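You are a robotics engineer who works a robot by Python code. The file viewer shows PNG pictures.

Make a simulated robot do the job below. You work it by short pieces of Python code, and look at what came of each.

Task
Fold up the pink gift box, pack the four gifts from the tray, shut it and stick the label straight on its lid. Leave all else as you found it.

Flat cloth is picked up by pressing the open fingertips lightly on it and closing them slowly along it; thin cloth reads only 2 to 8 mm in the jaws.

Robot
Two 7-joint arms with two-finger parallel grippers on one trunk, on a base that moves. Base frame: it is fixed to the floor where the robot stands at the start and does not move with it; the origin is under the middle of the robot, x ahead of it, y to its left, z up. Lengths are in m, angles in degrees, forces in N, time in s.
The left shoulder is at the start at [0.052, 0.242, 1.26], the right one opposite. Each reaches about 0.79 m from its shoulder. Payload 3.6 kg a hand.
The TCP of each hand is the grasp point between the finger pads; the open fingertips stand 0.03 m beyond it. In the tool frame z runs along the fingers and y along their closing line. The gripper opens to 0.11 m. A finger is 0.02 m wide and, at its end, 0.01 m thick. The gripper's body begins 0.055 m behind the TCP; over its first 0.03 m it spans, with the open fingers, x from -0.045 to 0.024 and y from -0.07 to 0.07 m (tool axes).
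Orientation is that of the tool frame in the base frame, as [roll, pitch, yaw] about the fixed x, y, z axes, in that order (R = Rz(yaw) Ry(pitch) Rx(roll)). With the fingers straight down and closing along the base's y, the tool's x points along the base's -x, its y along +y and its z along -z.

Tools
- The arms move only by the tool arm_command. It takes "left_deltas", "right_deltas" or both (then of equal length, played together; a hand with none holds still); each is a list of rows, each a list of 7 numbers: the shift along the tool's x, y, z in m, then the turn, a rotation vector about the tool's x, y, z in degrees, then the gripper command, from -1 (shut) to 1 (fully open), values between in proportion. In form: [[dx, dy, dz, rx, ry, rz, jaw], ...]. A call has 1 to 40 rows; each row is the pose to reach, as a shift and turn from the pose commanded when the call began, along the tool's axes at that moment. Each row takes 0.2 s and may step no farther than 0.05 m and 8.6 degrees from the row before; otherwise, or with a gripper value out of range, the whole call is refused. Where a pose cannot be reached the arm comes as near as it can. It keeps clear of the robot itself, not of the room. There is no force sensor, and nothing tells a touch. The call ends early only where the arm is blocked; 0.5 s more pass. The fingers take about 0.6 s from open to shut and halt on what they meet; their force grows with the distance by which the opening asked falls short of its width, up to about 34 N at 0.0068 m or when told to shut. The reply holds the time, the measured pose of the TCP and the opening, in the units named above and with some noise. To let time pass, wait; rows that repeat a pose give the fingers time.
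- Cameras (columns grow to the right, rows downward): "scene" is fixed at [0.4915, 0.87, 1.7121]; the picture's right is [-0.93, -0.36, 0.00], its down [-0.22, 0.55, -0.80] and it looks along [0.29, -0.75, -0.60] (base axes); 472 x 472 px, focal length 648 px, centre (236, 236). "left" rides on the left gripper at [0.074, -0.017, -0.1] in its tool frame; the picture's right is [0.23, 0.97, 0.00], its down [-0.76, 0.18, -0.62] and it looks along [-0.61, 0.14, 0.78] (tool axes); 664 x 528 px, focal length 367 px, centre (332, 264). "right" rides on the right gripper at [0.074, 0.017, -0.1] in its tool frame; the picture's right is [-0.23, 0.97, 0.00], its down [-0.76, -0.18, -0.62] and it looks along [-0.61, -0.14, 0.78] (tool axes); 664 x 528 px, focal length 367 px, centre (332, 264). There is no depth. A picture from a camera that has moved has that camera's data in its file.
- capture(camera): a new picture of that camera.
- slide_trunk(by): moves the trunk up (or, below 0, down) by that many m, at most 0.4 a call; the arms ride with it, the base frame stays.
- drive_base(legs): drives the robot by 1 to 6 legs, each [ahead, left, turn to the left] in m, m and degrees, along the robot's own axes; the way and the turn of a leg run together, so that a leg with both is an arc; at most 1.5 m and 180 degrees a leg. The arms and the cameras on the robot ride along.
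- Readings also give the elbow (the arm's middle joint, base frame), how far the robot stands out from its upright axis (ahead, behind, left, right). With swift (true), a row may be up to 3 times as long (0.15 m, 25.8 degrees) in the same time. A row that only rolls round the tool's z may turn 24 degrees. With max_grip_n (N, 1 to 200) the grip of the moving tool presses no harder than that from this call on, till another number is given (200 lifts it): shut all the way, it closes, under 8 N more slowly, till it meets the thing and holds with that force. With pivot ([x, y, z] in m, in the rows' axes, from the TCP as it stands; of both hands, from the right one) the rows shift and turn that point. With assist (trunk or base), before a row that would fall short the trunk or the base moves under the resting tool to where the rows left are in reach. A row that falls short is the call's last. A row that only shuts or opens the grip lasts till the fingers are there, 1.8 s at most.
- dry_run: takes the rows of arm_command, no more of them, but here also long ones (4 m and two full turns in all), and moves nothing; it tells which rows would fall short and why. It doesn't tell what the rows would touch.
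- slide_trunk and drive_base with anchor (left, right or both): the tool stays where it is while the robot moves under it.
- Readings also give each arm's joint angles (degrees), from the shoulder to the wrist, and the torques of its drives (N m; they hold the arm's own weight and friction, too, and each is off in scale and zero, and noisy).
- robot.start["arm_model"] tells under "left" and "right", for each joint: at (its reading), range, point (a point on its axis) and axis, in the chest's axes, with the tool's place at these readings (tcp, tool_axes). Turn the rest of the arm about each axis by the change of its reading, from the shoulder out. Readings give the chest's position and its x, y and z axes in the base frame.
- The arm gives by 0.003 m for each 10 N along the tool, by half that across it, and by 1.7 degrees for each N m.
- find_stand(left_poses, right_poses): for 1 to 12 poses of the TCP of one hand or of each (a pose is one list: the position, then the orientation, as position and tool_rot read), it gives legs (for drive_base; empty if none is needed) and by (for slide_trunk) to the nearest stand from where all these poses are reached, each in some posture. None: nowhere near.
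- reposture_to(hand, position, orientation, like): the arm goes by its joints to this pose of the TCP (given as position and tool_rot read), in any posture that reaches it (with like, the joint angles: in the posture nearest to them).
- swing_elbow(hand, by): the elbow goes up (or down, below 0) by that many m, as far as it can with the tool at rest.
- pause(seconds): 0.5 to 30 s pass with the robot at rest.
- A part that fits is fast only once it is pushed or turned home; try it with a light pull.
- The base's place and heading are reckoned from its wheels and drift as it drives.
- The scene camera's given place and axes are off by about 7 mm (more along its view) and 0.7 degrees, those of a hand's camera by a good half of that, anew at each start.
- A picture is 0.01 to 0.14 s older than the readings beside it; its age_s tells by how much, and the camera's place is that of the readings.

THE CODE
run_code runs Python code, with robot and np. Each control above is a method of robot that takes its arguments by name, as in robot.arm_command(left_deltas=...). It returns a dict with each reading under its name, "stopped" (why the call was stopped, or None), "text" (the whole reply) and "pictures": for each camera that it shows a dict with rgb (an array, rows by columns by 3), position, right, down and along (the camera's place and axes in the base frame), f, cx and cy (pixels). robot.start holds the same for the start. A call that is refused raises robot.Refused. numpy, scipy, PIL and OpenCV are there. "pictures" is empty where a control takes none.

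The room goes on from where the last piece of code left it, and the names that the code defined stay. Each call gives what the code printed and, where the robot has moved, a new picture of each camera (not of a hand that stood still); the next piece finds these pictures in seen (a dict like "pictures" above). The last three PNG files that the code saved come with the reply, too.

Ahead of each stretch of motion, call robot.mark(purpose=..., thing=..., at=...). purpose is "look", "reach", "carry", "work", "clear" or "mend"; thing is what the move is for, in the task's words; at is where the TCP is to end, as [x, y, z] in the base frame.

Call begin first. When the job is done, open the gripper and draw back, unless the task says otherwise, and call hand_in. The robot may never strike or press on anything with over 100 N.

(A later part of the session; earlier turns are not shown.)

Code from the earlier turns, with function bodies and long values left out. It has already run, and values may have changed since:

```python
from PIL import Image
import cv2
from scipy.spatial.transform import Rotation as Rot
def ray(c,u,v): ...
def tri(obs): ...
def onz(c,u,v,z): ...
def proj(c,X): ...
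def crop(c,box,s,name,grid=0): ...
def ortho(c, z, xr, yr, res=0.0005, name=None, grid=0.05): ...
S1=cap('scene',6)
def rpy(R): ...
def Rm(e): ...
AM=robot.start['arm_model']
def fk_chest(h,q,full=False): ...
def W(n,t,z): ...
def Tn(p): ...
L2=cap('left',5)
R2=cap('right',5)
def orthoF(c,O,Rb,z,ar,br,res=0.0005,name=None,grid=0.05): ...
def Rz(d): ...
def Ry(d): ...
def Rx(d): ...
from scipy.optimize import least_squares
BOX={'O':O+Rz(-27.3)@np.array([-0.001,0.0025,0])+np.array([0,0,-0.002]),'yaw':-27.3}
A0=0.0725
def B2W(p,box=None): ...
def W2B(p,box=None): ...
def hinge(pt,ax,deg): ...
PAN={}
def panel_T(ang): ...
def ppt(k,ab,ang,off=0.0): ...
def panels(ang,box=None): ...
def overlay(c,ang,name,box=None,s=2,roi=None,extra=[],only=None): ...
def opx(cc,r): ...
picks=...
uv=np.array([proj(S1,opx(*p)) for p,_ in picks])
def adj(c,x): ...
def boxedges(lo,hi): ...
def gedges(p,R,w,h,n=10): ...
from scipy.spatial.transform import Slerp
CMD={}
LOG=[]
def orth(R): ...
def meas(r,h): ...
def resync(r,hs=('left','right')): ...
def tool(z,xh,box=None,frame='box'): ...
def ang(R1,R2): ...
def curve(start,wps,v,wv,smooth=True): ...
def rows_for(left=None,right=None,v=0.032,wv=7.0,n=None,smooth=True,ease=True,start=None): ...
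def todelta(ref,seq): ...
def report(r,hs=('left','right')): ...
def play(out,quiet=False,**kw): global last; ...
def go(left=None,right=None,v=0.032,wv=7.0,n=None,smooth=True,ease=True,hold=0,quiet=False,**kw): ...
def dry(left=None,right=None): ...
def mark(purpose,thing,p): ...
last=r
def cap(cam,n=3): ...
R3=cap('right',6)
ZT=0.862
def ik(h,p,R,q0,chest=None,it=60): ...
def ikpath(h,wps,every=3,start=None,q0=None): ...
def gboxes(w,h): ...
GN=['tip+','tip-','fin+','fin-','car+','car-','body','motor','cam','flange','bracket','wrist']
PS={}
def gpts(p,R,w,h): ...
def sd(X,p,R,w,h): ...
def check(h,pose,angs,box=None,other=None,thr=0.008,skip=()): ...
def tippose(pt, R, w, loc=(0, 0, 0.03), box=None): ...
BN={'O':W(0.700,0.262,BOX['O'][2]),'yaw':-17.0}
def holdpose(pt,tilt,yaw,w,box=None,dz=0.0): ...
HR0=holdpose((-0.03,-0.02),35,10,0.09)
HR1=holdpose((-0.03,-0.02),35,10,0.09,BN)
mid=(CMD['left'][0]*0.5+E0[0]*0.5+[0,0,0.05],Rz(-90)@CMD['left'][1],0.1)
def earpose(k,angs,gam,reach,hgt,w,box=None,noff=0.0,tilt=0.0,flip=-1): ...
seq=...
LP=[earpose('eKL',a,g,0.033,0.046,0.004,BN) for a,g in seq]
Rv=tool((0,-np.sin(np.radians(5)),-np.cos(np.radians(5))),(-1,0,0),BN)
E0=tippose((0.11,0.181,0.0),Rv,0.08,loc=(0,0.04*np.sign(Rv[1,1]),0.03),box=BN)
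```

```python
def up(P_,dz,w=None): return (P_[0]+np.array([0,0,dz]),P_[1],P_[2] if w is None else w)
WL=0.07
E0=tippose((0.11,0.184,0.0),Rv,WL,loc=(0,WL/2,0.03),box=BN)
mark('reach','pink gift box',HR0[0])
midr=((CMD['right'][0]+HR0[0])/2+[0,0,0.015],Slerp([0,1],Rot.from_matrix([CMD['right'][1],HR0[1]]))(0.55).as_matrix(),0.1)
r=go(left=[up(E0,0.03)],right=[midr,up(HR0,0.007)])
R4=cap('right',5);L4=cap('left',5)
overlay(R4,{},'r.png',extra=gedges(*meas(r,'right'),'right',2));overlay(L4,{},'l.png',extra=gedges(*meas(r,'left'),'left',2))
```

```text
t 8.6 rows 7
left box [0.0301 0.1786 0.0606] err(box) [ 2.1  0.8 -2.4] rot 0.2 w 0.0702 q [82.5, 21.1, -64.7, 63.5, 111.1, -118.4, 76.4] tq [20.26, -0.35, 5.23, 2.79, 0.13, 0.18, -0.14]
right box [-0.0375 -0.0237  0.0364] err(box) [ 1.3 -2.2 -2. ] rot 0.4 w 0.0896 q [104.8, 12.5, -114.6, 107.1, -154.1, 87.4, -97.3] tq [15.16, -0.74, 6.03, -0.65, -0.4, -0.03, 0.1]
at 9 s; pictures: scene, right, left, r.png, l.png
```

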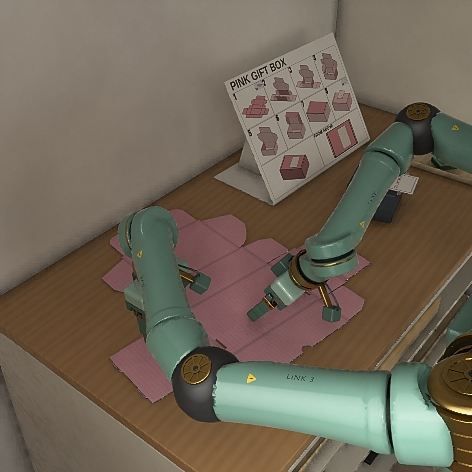

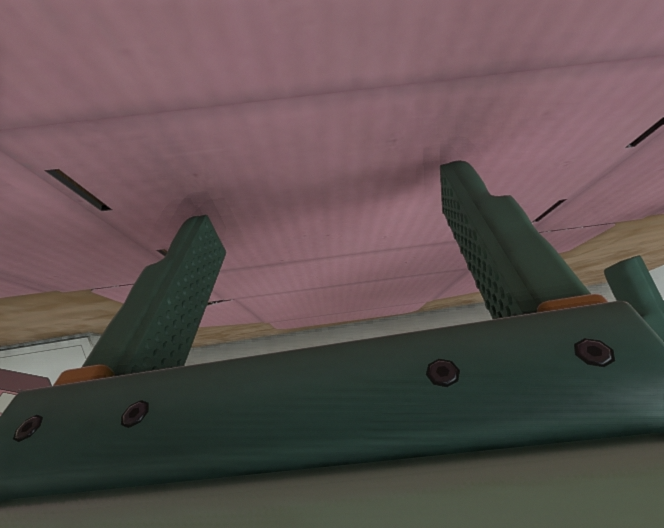

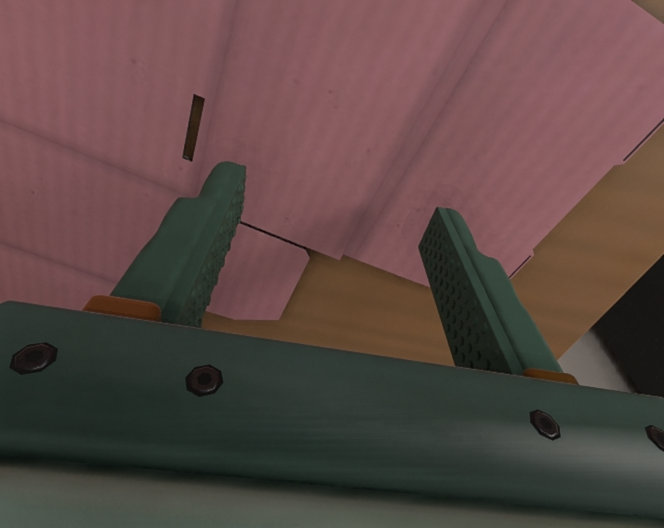

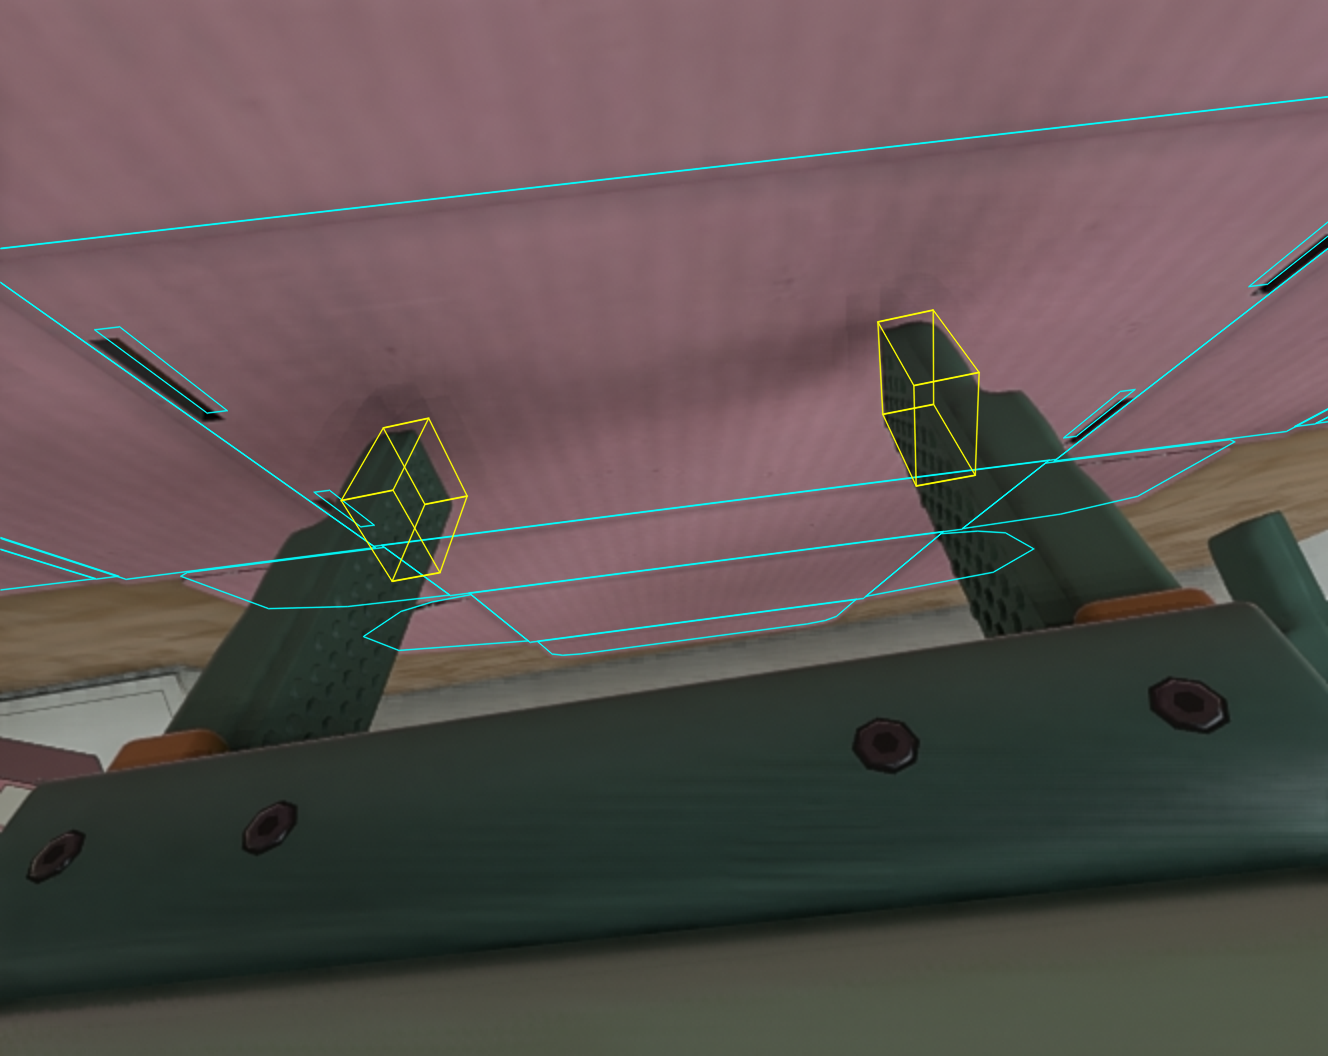

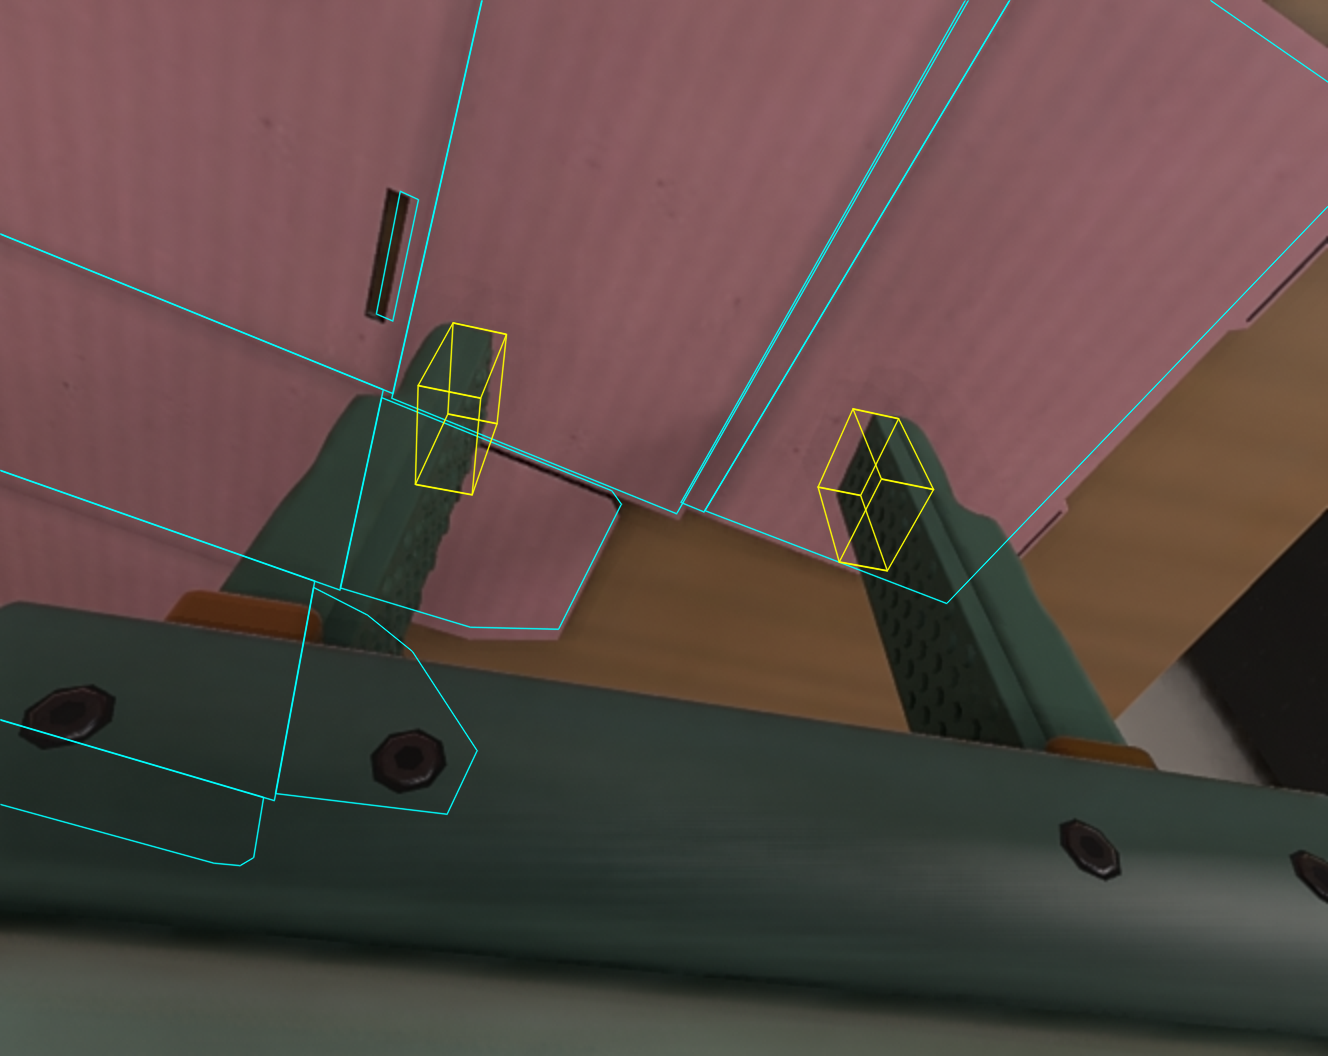

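```python
def camR(c): return orth(np.stack([c['right'],c['down'],c['along']],1))
MOUNT={}
for h in('left','right'):
    acc=[]
    for rr in [robot.start]+LOG:
        if h in rr['pictures']:
            c=rr['pictures'][h];p,R,w=meas(rr,h);acc.append((R.T@(c['position']-p),R.T@camR(c)));print(h,acc[-1][0],Rot.from_matrix(acc[-1][1]).as_rotvec())
    MOUNT[h]=(np.mean([a[0] for a in acc],0),Rot.from_matrix([a[1] for a in acc]).mean().as_matrix())
def tcp_from_cam(c,h):
    R=camR(c)@MOUNT[h][1].T;return c['position']-R@MOUNT[h][0],R
for h in('left','right'):
    ps=np.array([tcp_from_cam(robot.capture(camera=h)['pictures'][h],h)[0] for i in range(6)])
    print(h,(ps-CMD[h][0])*1000)
crop(L4,(170,80,350,330),6,'l.png',20);crop(L4,(400,100,664,310),5,'l2.png',20)
a=np.hstack([np.array(Image.fromarray(R4['rgb']).crop(b).resize((1000,750),Image.BICUBIC)) for b in[(40,160,240,310),(430,100,630,250)]]);Image.fromarray(a).save('r.png')
```

```text
left [ 0.0726 -0.017  -0.1013] [-0.5692 -0.4506  1.2859]
right [ 0.0736  0.0175 -0.1004] [-0.4794 -0.6015  1.7226]
left [[ 0.8684 -2.1793 -1.7811]
 [ 0.8684 -2.1793 -1.7811]
 [ 0.8684 -2.1793 -1.7811]
 [ 0.8684 -2.1793 -1.7811]
 [ 0.8684 -2.1793 -1.7811]
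 [ 0.8684 -2.1793 -1.7811]]
right [[ 1.634  -2.0069 -1.5584]
 [ 1.634  -2.0069 -1.5584]
 [ 1.634  -2.0069 -1.5584]
 [ 1.634  -2.0069 -1.5584]
 [ 1.634  -2.0069 -1.5584]
 [ 1.634  -2.0069 -1.5584]]
at 9 s; pictures: l.png, l2.png, r.png
```

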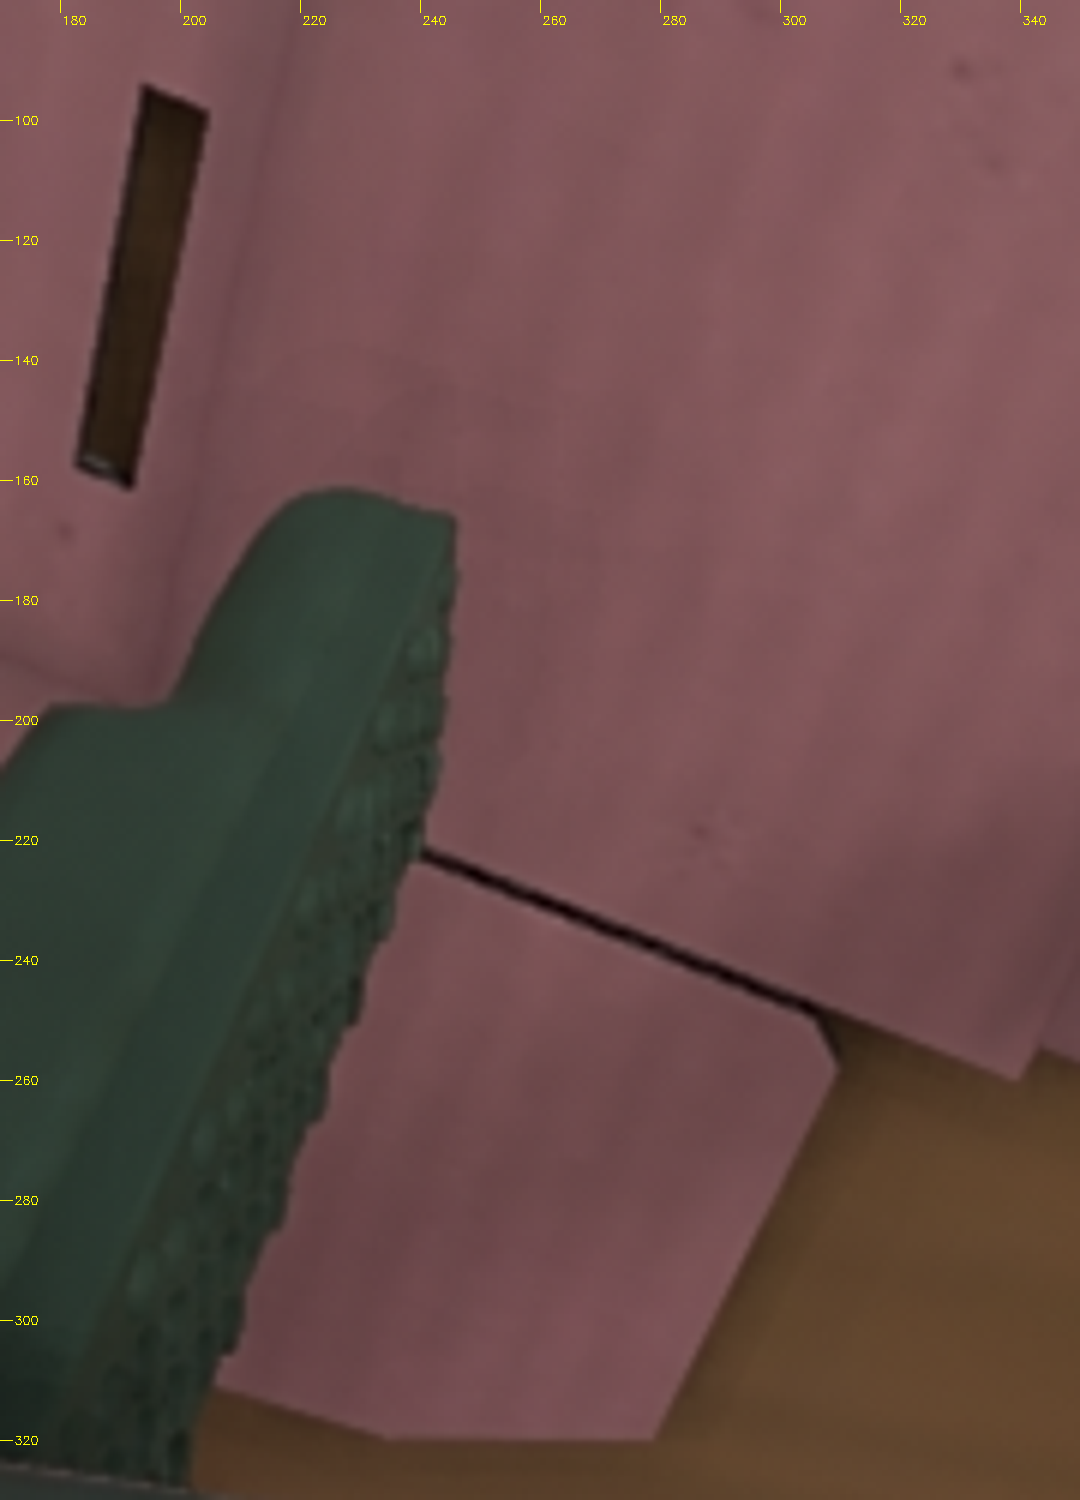

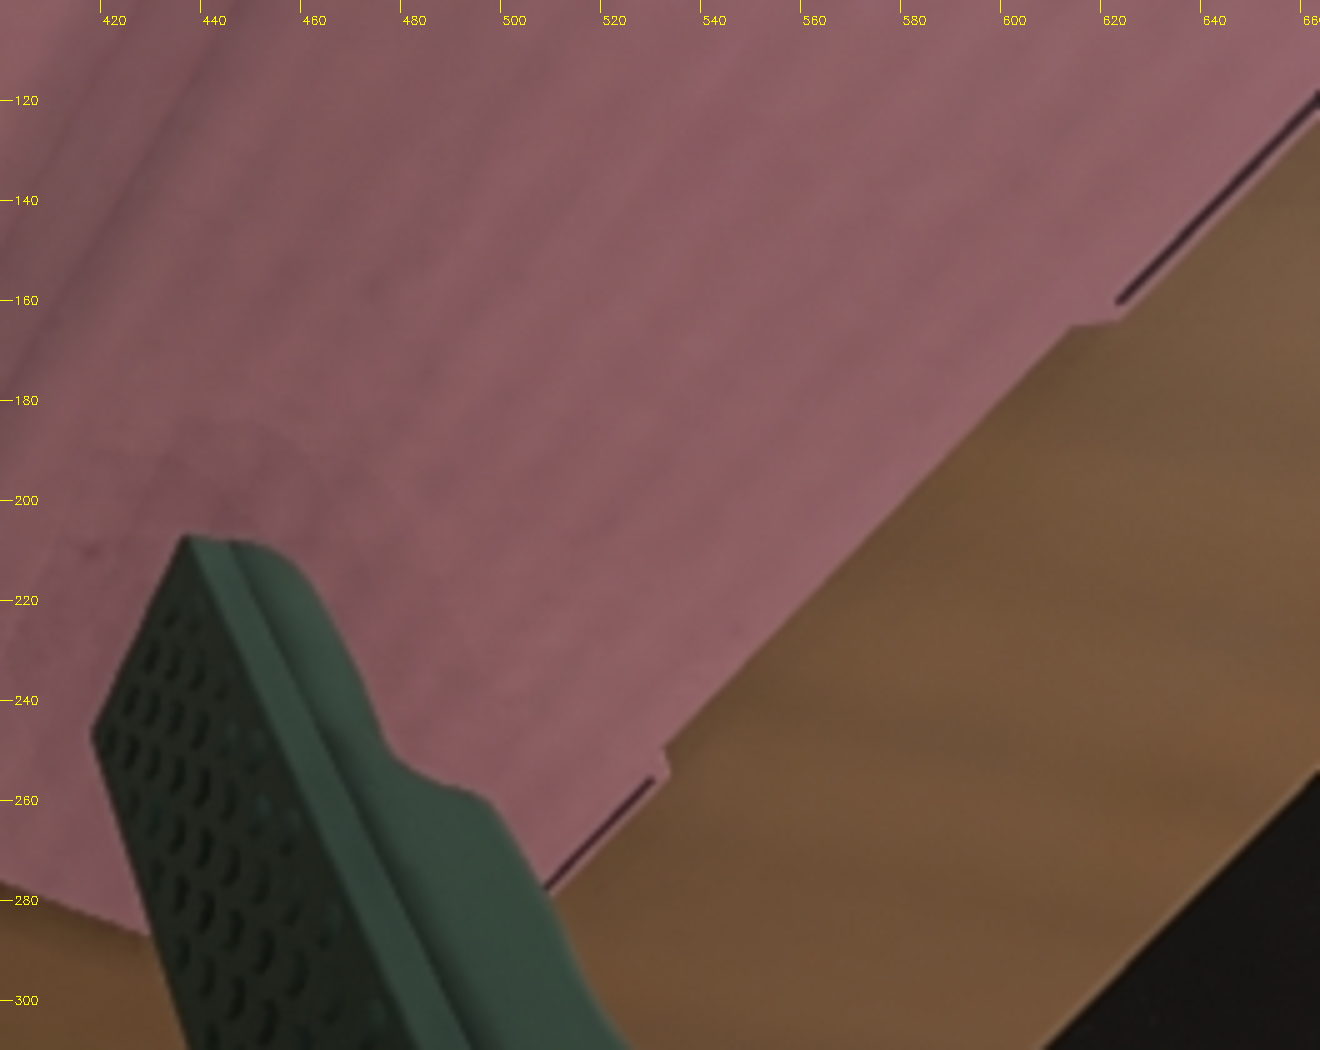

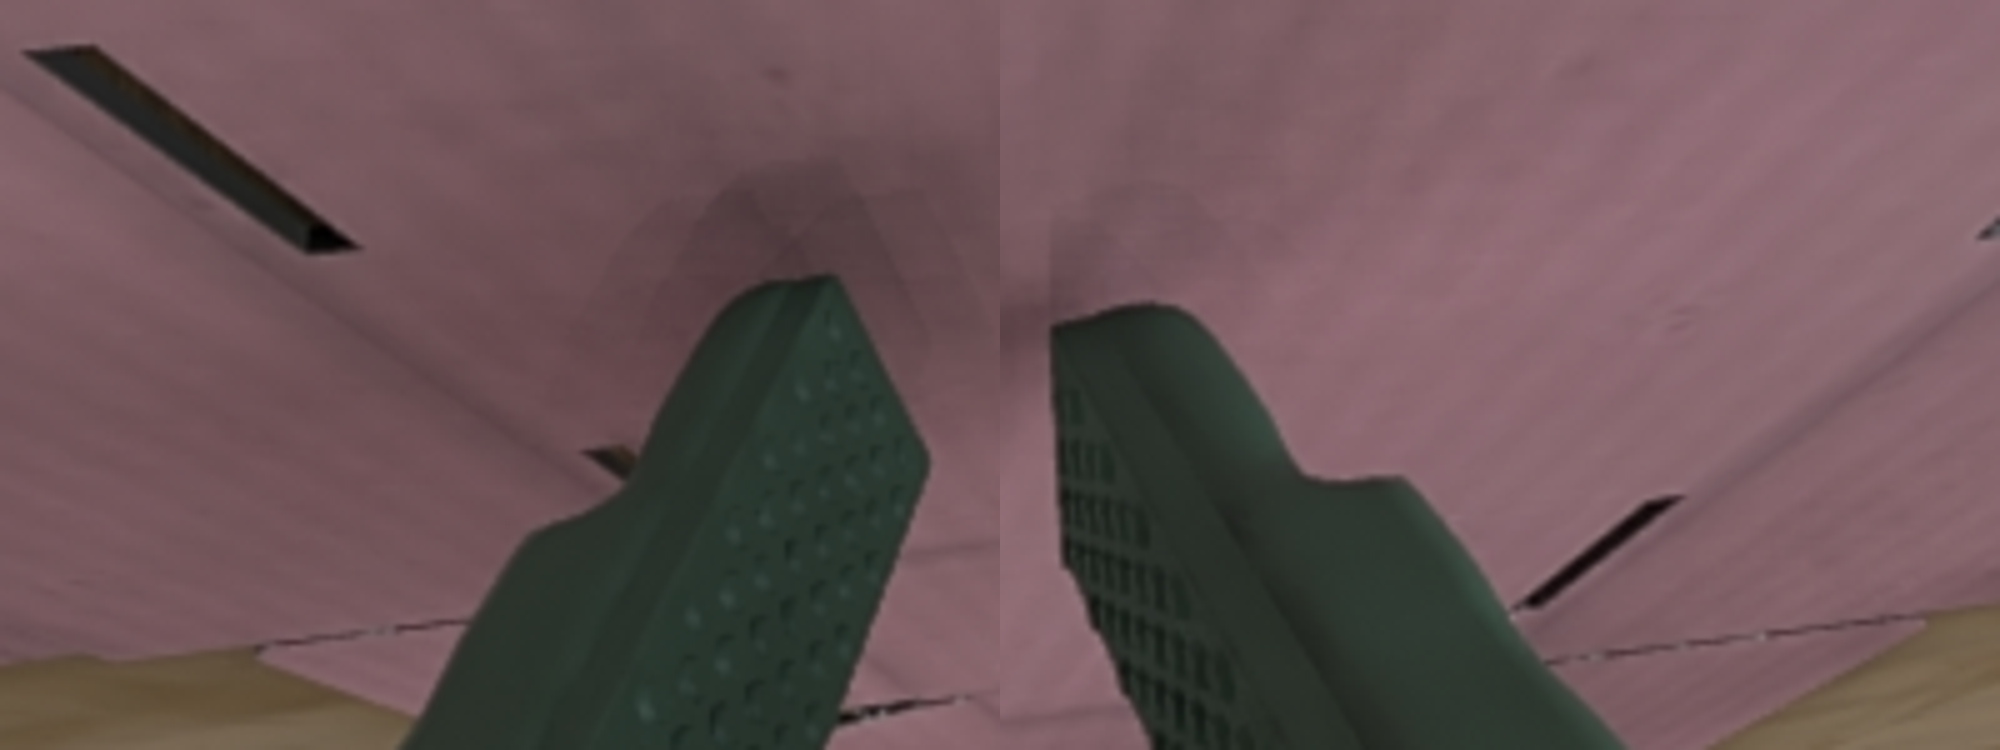

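```python
for h,s in(('left',-1),('right',1)): MOUNT[h]=(np.array([0.074,s*0.017,-0.1]),MOUNT[h][1])
OBS=[('left',L2,[((-.053,.1078),(210.7,150)),((-.023,.1078),(202,187)),((.023,.1078),(189,234.3)),((.053,.1078),(182.5,261)),((-.133,.179),(357,81.5)),((-.074,.194),(338,173)),((.074,.194),(271.3,307)),((-.0675,.278),(429.7,222)),((.0675,.278),(353.5,327.3)),((.078,.179),(254.5,305.5))]),
('left',L4,[((.023,.1078),(199.2,96.3)),((.053,.1078),(187.3,159.8)),((.074,.194),(340,260)),((.078,.179),(310,258)),((.133,.179),(279,319.8))]),
('right',R2,[((-.0675,-.278),(202.6,175.2)),((.0675,-.278),(231,283)),((-.133,-.179),(302.4,96.4)),((-.074,-.194),(291.2,165)),((.074,-.194),(303,285.8)),((.133,-.179),(318,321)),((-.1505,-.111),(387,69.2)),((-.053,-.1078),(383.6,184.2)),((-.023,-.1078),(382.2,211.7)),((.023,-.1078),(379.5,249.3)),((.053,-.1078),(378,270.7)),((-.053,.1078),(614.5,178.5)),((-.023,.1078),(601.3,206.5))]),
('right',R3,[((-.133,-.179),(291.6,141.6)),((-.074,-.194),(279,225)),((-.1505,-.111),(407.4,106.3)),((-.053,-.1078),(399.2,247.2)),((-.023,-.1078),(395.7,277.7)),((.023,-.1078),(391.3,319.2)),((.0675,-.278),(208,353.7))]),
('right',R4,[((-.053,-.1078),(51.9,169.6)),((-.023,-.1078),(107,210.2)),((.023,-.1078),(160.5,249.8)),((.023,.1078),(563.8,199.2)),((.053,.1078),(536,221.5))])]
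FOB={'left':[(.1099,1,-1,(188,153.5)),(.1099,-1,-1,(188.5,201)),(.1099,1,1,(486.5,217.5)),(.1099,-1,1,(463.5,256.5)),(.0702,1,-1,(246,166)),(.0702,1,1,(437,207)),(.0702,-1,1,(418,246))],
'right':[(.1099,1,-1,(184,220.5)),(.1099,-1,-1,(204,257)),(.1099,1,1,(469.5,159.5)),(.1099,-1,1,(469,206)),(.0896,1,-1,(206.8,215)),(.0896,-1,-1,(226.2,252.5)),(.0896,1,1,(440.2,165.3))]}
keys=sorted({(abs(a),abs(b)) for _,_,o in OBS for (a,b),_ in o})
def mkcam(p,Rc,c): return dict(c,position=p,right=Rc[:,0],down=Rc[:,1],along=Rc[:,2])
def fixm(c,x):
    Rc=camR(c);return mkcam(c['position']+Rc@x[:3],Rc@Rot.from_rotvec(x[3:6]).as_matrix(),c)
def res(x,show=False):
    m={'left':x[:6],'right':x[6:12]};bx={'O':BOX['O']+x[12:15],'yaw':BOX['yaw']+x[15]};g,hw,tz=x[16:19]
    dp=x[19:19+2*len(keys)].reshape(-1,2);nv=x[19+2*len(keys):].reshape(-1,6);o=[]
    for (h,c,ob),n in zip(OBS,nv):
        cc=fixm(adj(c,n),m[h]);X=[]
        for (a,b),_ in ob:
            d=dp[keys.index((abs(a),abs(b)))];X.append((a+np.sign(a)*d[0],b+np.sign(b)*d[1],0.001))
        e=proj(cc,B2W(X,bx))-np.array([u for _,u in ob]);o.append(e.ravel()/0.4)
        if show: print(h,np.abs(e).max().round(2))
    for h in m:
        cc=fixm(mkcam(MOUNT[h][0],MOUNT[h][1],L2),m[h])
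        e=proj(cc,[(sx*(.01+hw),sy*(w/2+g),.03+tz) for w,sx,sy,_ in FOB[h]])-np.array([f[3] for f in FOB[h]]);o.append(e.ravel()/0.7)
        if show: print('fing',h,np.abs(e).max().round(2))
    o+=[m[h][:3]/np.array([.003,.003,.006]) for h in m]+[m[h][3:]/.007 for h in m]+[np.array([g/.002,hw/.001,tz/.0008]),dp.ravel()/.001,nv[:,:3].ravel()/.0006,nv[:,3:].ravel()/.0012]
    return np.concatenate(o)
sol=least_squares(res,np.zeros(19+2*len(keys)+6*len(OBS)),x_scale='jac');x=sol.x;res(x,True)
sig=np.sqrt(np.diag(np.linalg.inv(sol.jac.T@sol.jac)))
print('L',x[:6],'R',x[6:12]);print('box',x[12:16],sig[12:16],'fing',x[16:19],sig[16:19])
for k,d in zip(keys,x[19:19+2*len(keys)].reshape(-1,2)):print(k,np.array(k)+d)
print(x[19+2*len(keys):].reshape(-1,6))
```

```text
left 0.74
left 0.58
right 0.57
right 0.5
right 0.53
fing left 1.24
fing right 0.56
L [-0.0026 -0.0009  0.0091 -0.0025 -0.0035  0.0024] R [ 0.0032 -0.0009  0.0037 -0.0004 -0.0014  0.    ]
box [ 0.0028 -0.0001 -0.0011 -0.1495] [0.0006 0.0004 0.0009 0.0764] fing [ 0.0007 -0.0005 -0.001 ] [0.0003 0.0001 0.0007]
(0.023, 0.1078) [0.0232 0.1073]
(0.053, 0.1078) [0.0527 0.1073]
(0.0675, 0.278) [0.0664 0.2754]
(0.074, 0.194) [0.0735 0.1928]
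(0.078, 0.179) [0.0789 0.1781]
(0.133, 0.179) [0.1321 0.1781]
(0.1505, 0.111) [0.1502 0.111 ]
[[-0.0003  0.0007  0.0009  0.0006 -0.0003 -0.0003]
 [ 0.0005  0.0013 -0.0008  0.0014 -0.0002 -0.0003]
 [ 0.0003 -0.0009  0.0001 -0.0002 -0.0003  0.0001]
 [ 0.0002 -0.0001  0.0007 -0.0004 -0.0004  0.0003]
 [-0.0006 -0.0011 -0.0009  0.0003  0.0007 -0.0014]]
at 9 s; pictures: none, as the robot has not moved
```

```python
MX={'left':x[:6].copy(),'right':x[6:12].copy()}
BOX={'O':BOX['O']+x[12:15],'yaw':BOX['yaw']+x[15]};ZT=BOX['O'][2]-0.001;BOX0=dict(BOX)
BN={'O':W(0.700,0.262,BOX['O'][2]),'yaw':-17.0}
B0=0.113;EL=0.178;IE=0.2755;R1B=0.1922;R2B=0.199
for s,n in((1,'L'),(-1,'R')):
    PAN['eF'+n]=('F',(0,s*.1105,0),(s,0,0),[(-.075,s*.1105),(-.149,s*.1105),(-.145,s*.153),(-.132,s*EL),(-.079,s*EL),(-.075,s*.174)])
    PAN['eK'+n]=('K',(0,s*.1105,0),(s,0,0),[(.075,s*.1105),(.149,s*.1105),(.145,s*.153),(.132,s*EL),(.079,s*EL),(.075,s*.174)])
    PAN['o'+n]=('base',(0,s*B0,0),(s,0,0),[(-.0735,s*B0),(-.0735,s*.1928),(.0735,s*.1928),(.0735,s*B0)])
    PAN['r'+n]=('o'+n,(0,s*R1B,0),(s,0,0),[(-.069,s*R1B),(-.069,s*R2B),(.069,s*R2B),(.069,s*R1B)])
    PAN['i'+n]=('r'+n,(0,s*R2B,0),(s,0,0),[(-.0688,s*R2B),(-.0664,s*IE),(.0664,s*IE),(.0688,s*R2B)])
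SLOTS=[[(sa*.0232,sb*.1053),(sa*.0527,sb*.1053),(sa*.0527,sb*.1093),(sa*.0232,sb*.1093)] for sa in(1,-1) for sb in (1,-1)]
def remesh():
    for k,(par,pt,ax,poly) in PAN.items():
        poly=np.array(poly);pts=[]
        for i in range(len(poly)):
            a,b=poly[i],poly[(i+1)%len(poly)];n=int(np.linalg.norm(b-a)/0.002)+1
            pts+=[a+(b-a)*j/n for j in range(n)]
        for x_ in np.arange(poly[:,0].min(),poly[:,0].max(),0.004):
            for y in np.arange(poly[:,1].min(),poly[:,1].max(),0.004):
                if cv2.pointPolygonTest((poly*1000).astype(np.float32),(x_*1000,y*1000),False)>0: pts.append(np.array([x_,y]))
        PS[k]=np.c_[np.array(pts),np.zeros(len(pts)),np.ones(len(pts))]
remesh()
rep={.0675:.0664,.278:.2755,.179:.178,.133:.132,.1078:.1073}
Xs=B2W([(np.sign(a)*rep.get(abs(a),abs(a)),np.sign(b)*rep.get(abs(b),abs(b)),0.001) for _,(a,b) in picks])
sol=least_squares(lambda x:np.r_[(proj(adj(S1,x),Xs)-uv).ravel()/0.4,x[:3]/0.008,x[3:]/0.012],np.zeros(6));SX=sol.x;print(SX)
def cap(cam,n=3):
    cs=[robot.capture(camera=cam)['pictures'][cam] for i in range(n)]
    c=dict(cs[-1]);c['rgb']=np.mean([k['rgb'].astype(float) for k in cs],0).round().astype(np.uint8)
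    if cam=='scene': return adj(c,SX)
    p,R=tcp_from_cam(c,cam);p2,R2_,w=meas(last,cam)
    c['tcp']=(p,R,w);c['dreply']=p2-p
    return fixm(c,MX[cam])
def sync_free(hs=('left','right')):
    for h in hs:
        p,R=tcp_from_cam(robot.capture(camera=h)['pictures'][h],h);p2,R2_,w=meas(last,h)
        CMD[h]=((p+p2)/2,Rot.from_matrix([R,R2_]).mean().as_matrix(),CMD[h][2])
old=dict(CMD);sync_free();print([(CMD[h][0]-old[h][0])*1000 for h in CMD])
HR0=holdpose((-0.03,-0.02),35,10,0.09);HR1=holdpose((-0.03,-0.02),35,10,0.09,BN)
P_=(np.r_[CMD['right'][0][:2],HR0[0][2]-0.003],HR0[1],0.09)
mark('reach','pink gift box',P_[0])
r=go(right=[P_],v=0.005)
R5=cap('right');print(R5['dreply'],(R5['tcp'][0]-CMD['right'][0])*1000)
overlay(R5,{},'r.png',extra=gedges(*R5['tcp'],'right',2));
```

```text
[-0.0123  0.0038  0.0009  0.0049 -0.0031  0.0043]
[array([ 2.2857, -1.3648, -1.4146]), array([ 1.0298, -2.0538, -1.456 ])]
t 9.4 rows 3
left box [0.0258 0.1758 0.0634] err(box) [-1.8 -0.7  0.7] rot 0.1 w 0.0702 q [82.6, 21.0, -64.7, 63.5, 111.1, -118.5, 76.5] tq [18.73, -0.11, 5.84, 2.27, 0.01, 0.33, -0.21]
right box [-0.0404 -0.0247  0.0302] err(box) [-1.  -0.5  1.9] rot 0.6 w 0.0893 q [104.2, 11.8, -115.4, 106.9, -155.9, 87.9, -95.7] tq [11.57, -1.94, 4.43, 0.18, 0.33, -0.08, 0.23]
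[-0.0015 -0.0009 -0.0009] [0.5005 0.9332 2.7713]
at 9 s; pictures: scene, right, r.png
```

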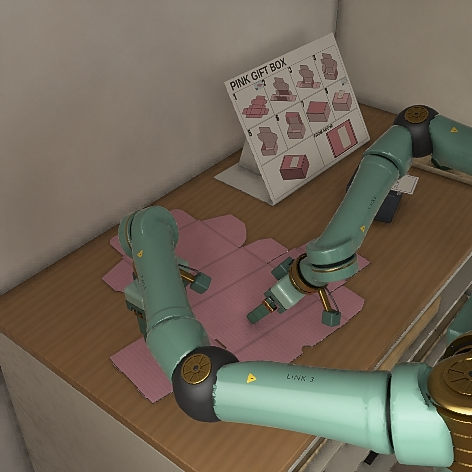

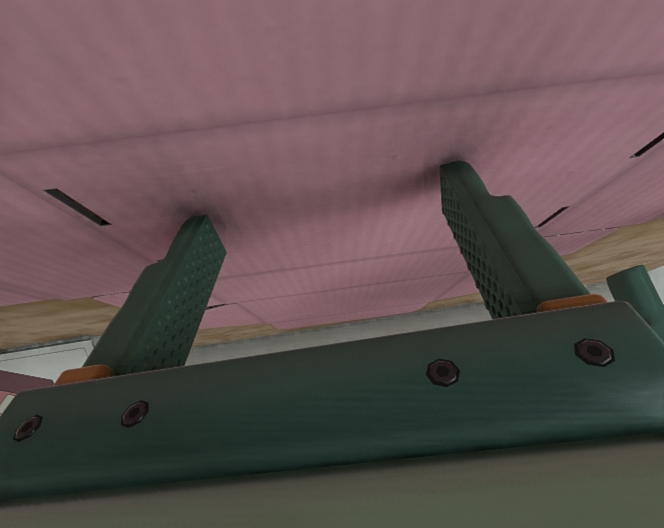

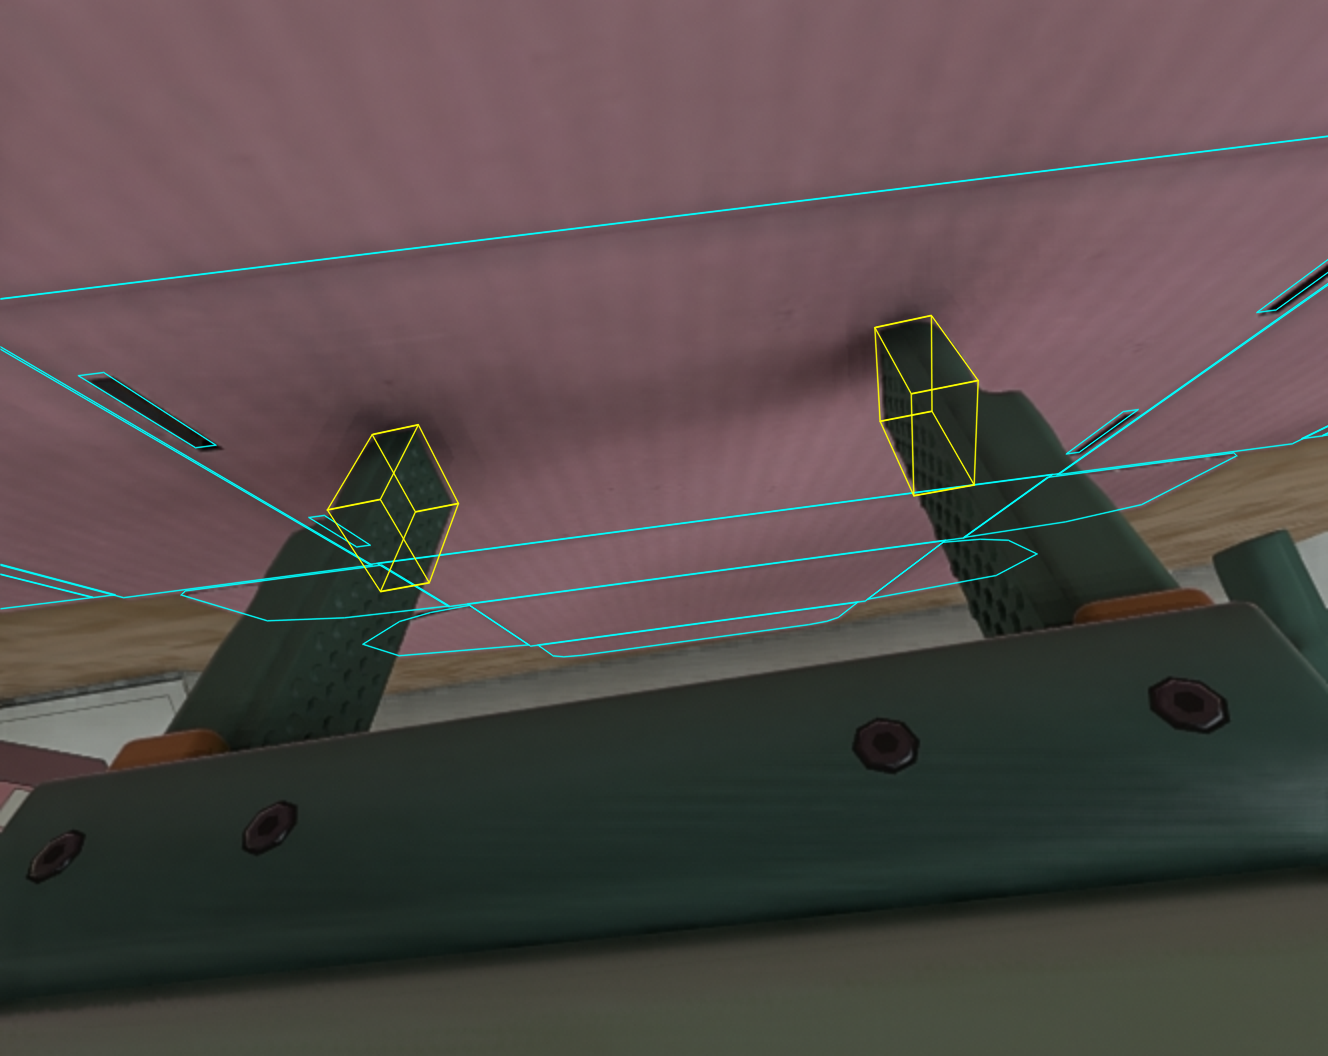

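```python
def carrybox(P_,b0,b1):
    Rd=Rz(b1['yaw']-b0['yaw']);return (b1['O']+Rd@(P_[0]-b0['O']),Rd@P_[1],P_[2])
CMD['left']=((CMD['left'][0]*0.4+old['left'][0]*0.6),CMD['left'][1],CMD['left'][2])
P_=carrybox(CMD['right'],BOX,BN)
mark('carry','pink gift box',P_[0])
r=go(right=[P_],v=0.011,wv=2.5)
BOX=dict(BN)
R5=cap('right');L5=cap('left');print(R5['dreply'],L5['dreply'])
overlay(R5,{},'r.png',extra=gedges(*R5['tcp'],'right',2));overlay(L5,{},'l.png',extra=gedges(*L5['tcp'],'left',2));
```

```text
t 11.0 rows 6
left box [0.0259 0.1759 0.0631] err(box) [-0.1 -0.8 -0.4] rot 0.1 w 0.0702 q [82.6, 21.0, -64.7, 63.5, 111.1, -118.5, 76.5] tq [19.45, 0.36, 5.57, 2.15, 0.03, 0.24, -0.17]
right box [-0.0912 -0.0231  0.0328] err(box) [-1.   0.3  4.5] rot 0.9 w 0.0893 q [105.5, 12.1, -117.3, 117.3, -160.1, 87.2, -94.5] tq [10.45, -2.17, 3.66, 1.57, 0.79, -0.21, -0.08]
[-0.0005 -0.0006  0.001 ] [-0.0013  0.0018 -0.0008]
at 11 s; pictures: scene, right, r.png, l.png
```

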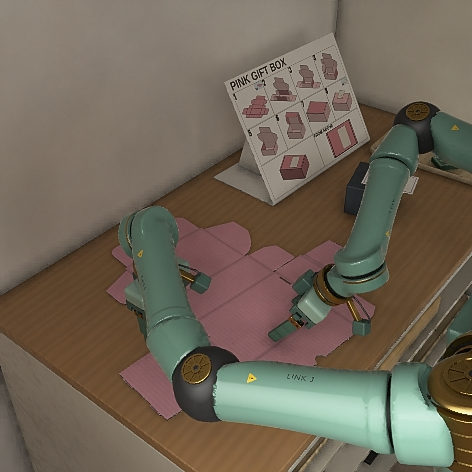

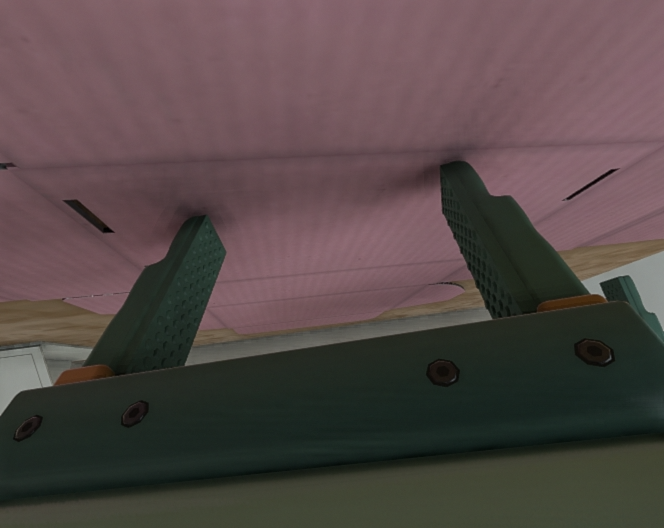

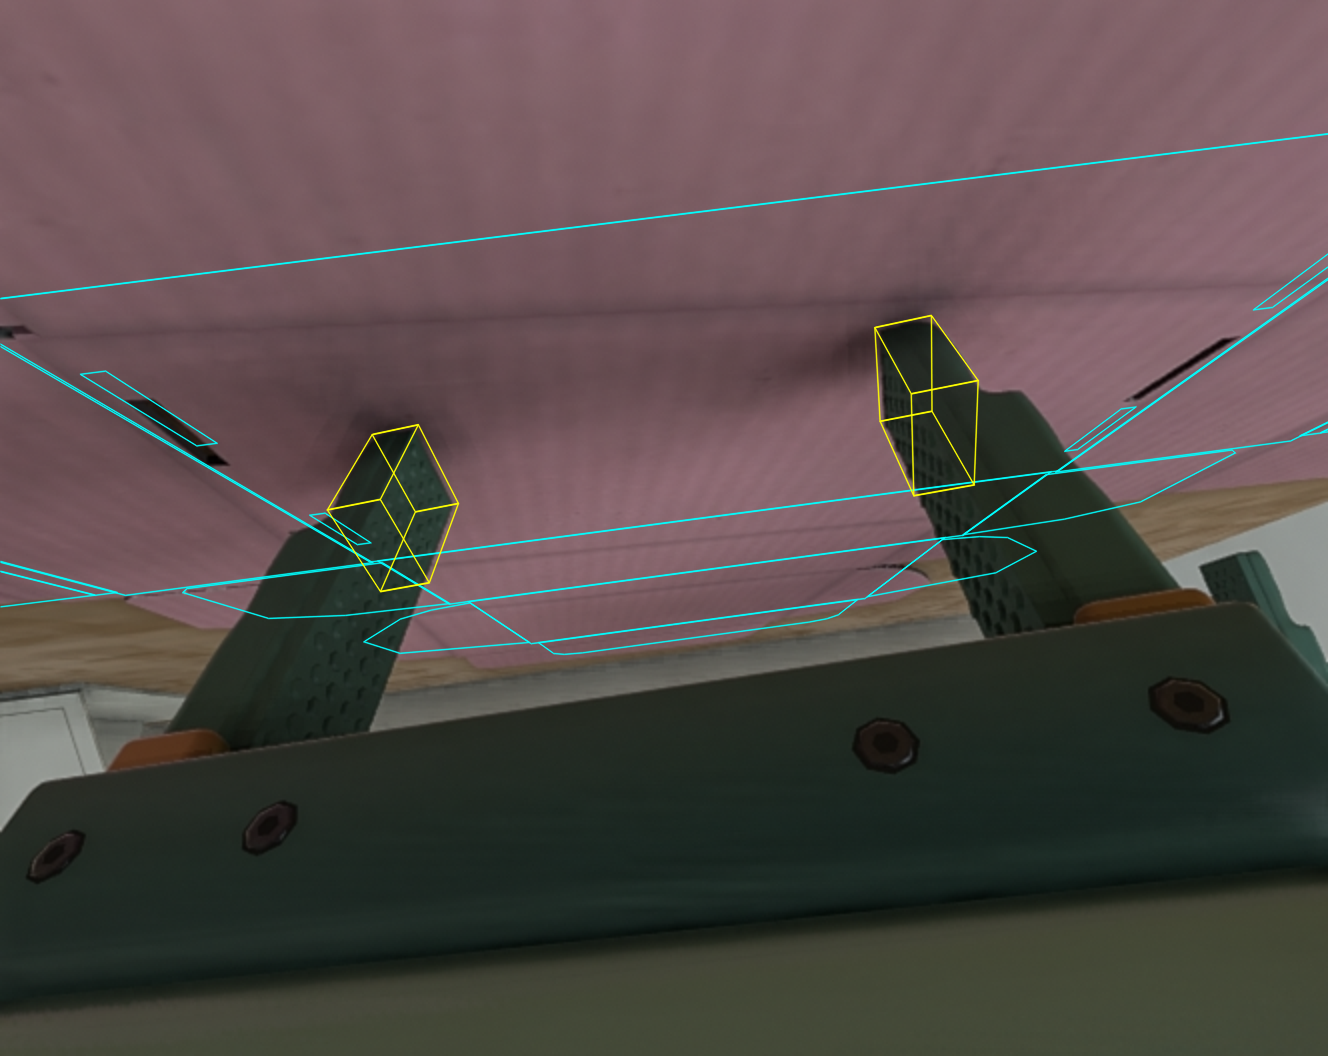

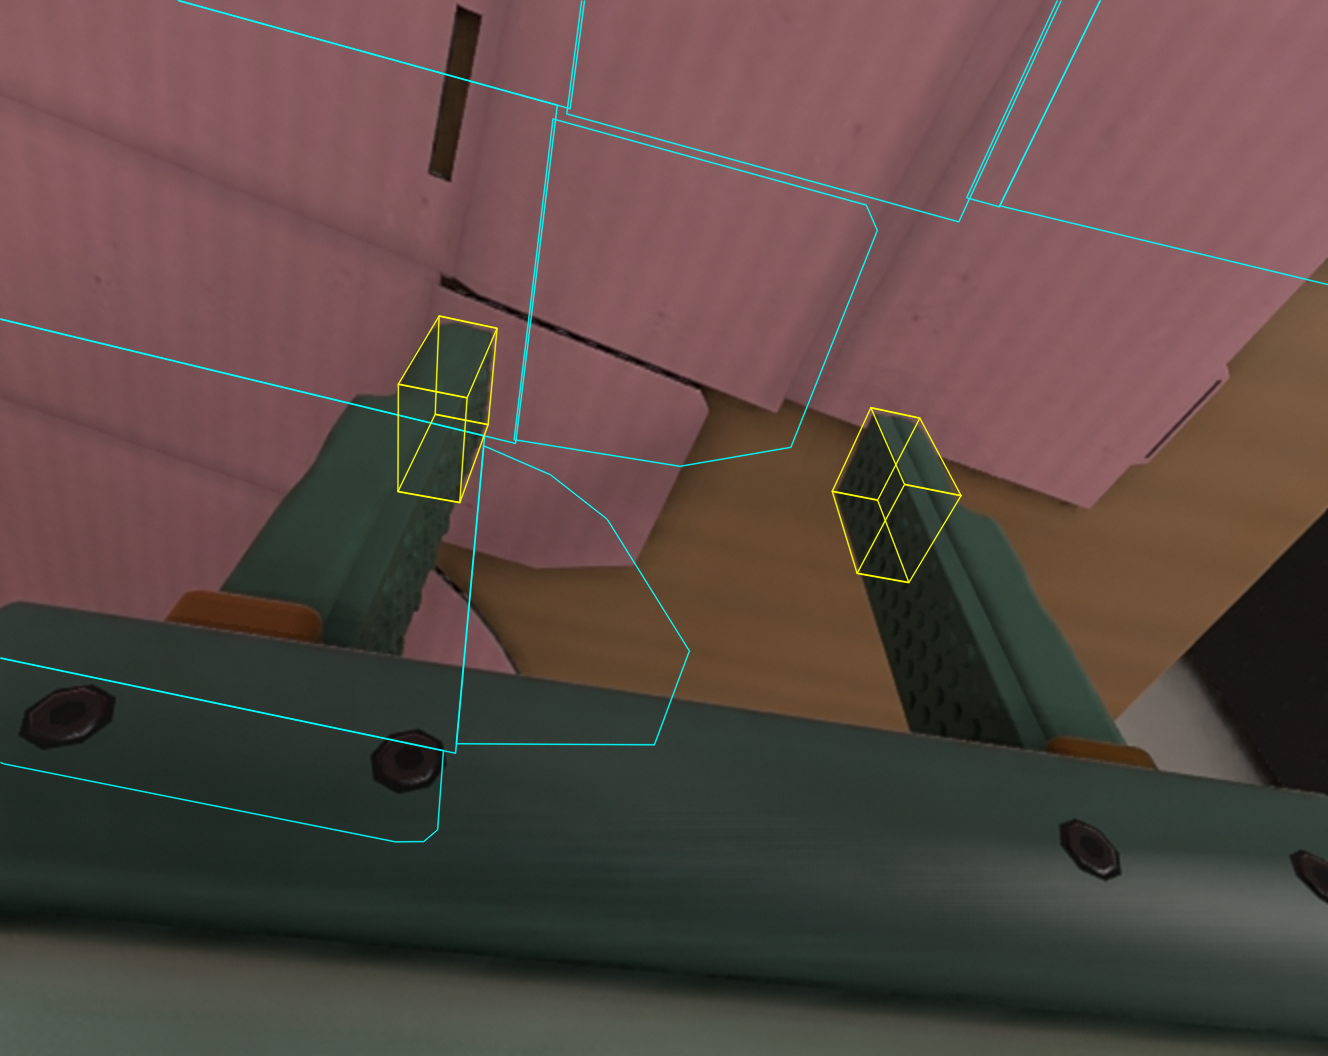

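```python
def fit(obs,free=(),ang0=None,box0=None,movebox=True,prior=None,show=True):
    ang0=dict(ang0 or {});box0=box0 or BOX
    def un(x):
        bx={'O':box0['O']+np.array([x[0],x[1],0]),'yaw':box0['yaw']+x[2]};a=dict(ang0)
        for i,k in enumerate(free): a[k]=ang0.get(k,0)+x[3+i]
        return bx,a
    def f(x,raw=False):
        bx,a=un(x);T=panel_T(a);o=[]
        for ob in obs:
            c,k,ab,uv_=ob[:4];off=ob[4] if len(ob)>4 else 0.0008
            o.append(proj(c,B2W((T[k]@np.array([ab[0],ab[1],off,1]))[:3],bx))-np.array(uv_))
        if raw: return np.array(o)
        w=1/0.05 if movebox is True else (1/1e-5 if not movebox else 1/movebox)
        return np.r_[np.ravel(o),x[:2]*w,x[2]*w/570,x[3:]/60]
    s=least_squares(f,np.zeros(3+len(free)),x_scale='jac');bx,a=un(s.x)
    if show: print('box',Tn(bx['O']),round(bx['yaw'],2),'shift',s.x[:2]*1000,{k:round(float(a[k]),1) for k in free},'res',np.linalg.norm(f(s.x,True),axis=1).round(1))
    return bx,a
BOX,_=fit([(L5,'base',(.0232,.1073),(235,5)),(L5,'base',(.0527,.1073),(220,90)),(L5,'oL',(.0735,.1928),(389,206)),(L5,'iL',(.0664,IE),(544.5,253.5)),(L5,'eKL',(.079,EL),(354.5,204)),(L5,'eKL',(.132,EL),(316,283)),
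 (R5,'base',(-.0527,-.1073),(69.5,200)),(R5,'base',(-.0232,-.1073),(109,232.5)),(R5,'base',(-.0527,.1073),(615,169.5)),(R5,'base',(-.0232,.1073),(566,200))])
for s in(1,-1): print(W2B(R5['tcp'][0]+R5['tcp'][1]@[0.01,s*0.05,0.03]))
overlay(cap('scene'),{},'s.png',s=4,roi=(90,190,390,430));overlay(L5,{},'l.png');
```

```text
box [0.7227 0.2541 0.8619] -25.43 shift [ 19.4573 -14.1597] {} res [3.6 2.9 1.3 2.2 2.2 2.6 3.1 2.8 2.8 3.1]
[-0.0665  0.0263  0.0016]
[-0.0354 -0.0687  0.0016]
at 11 s; pictures: s.png, l.png
```

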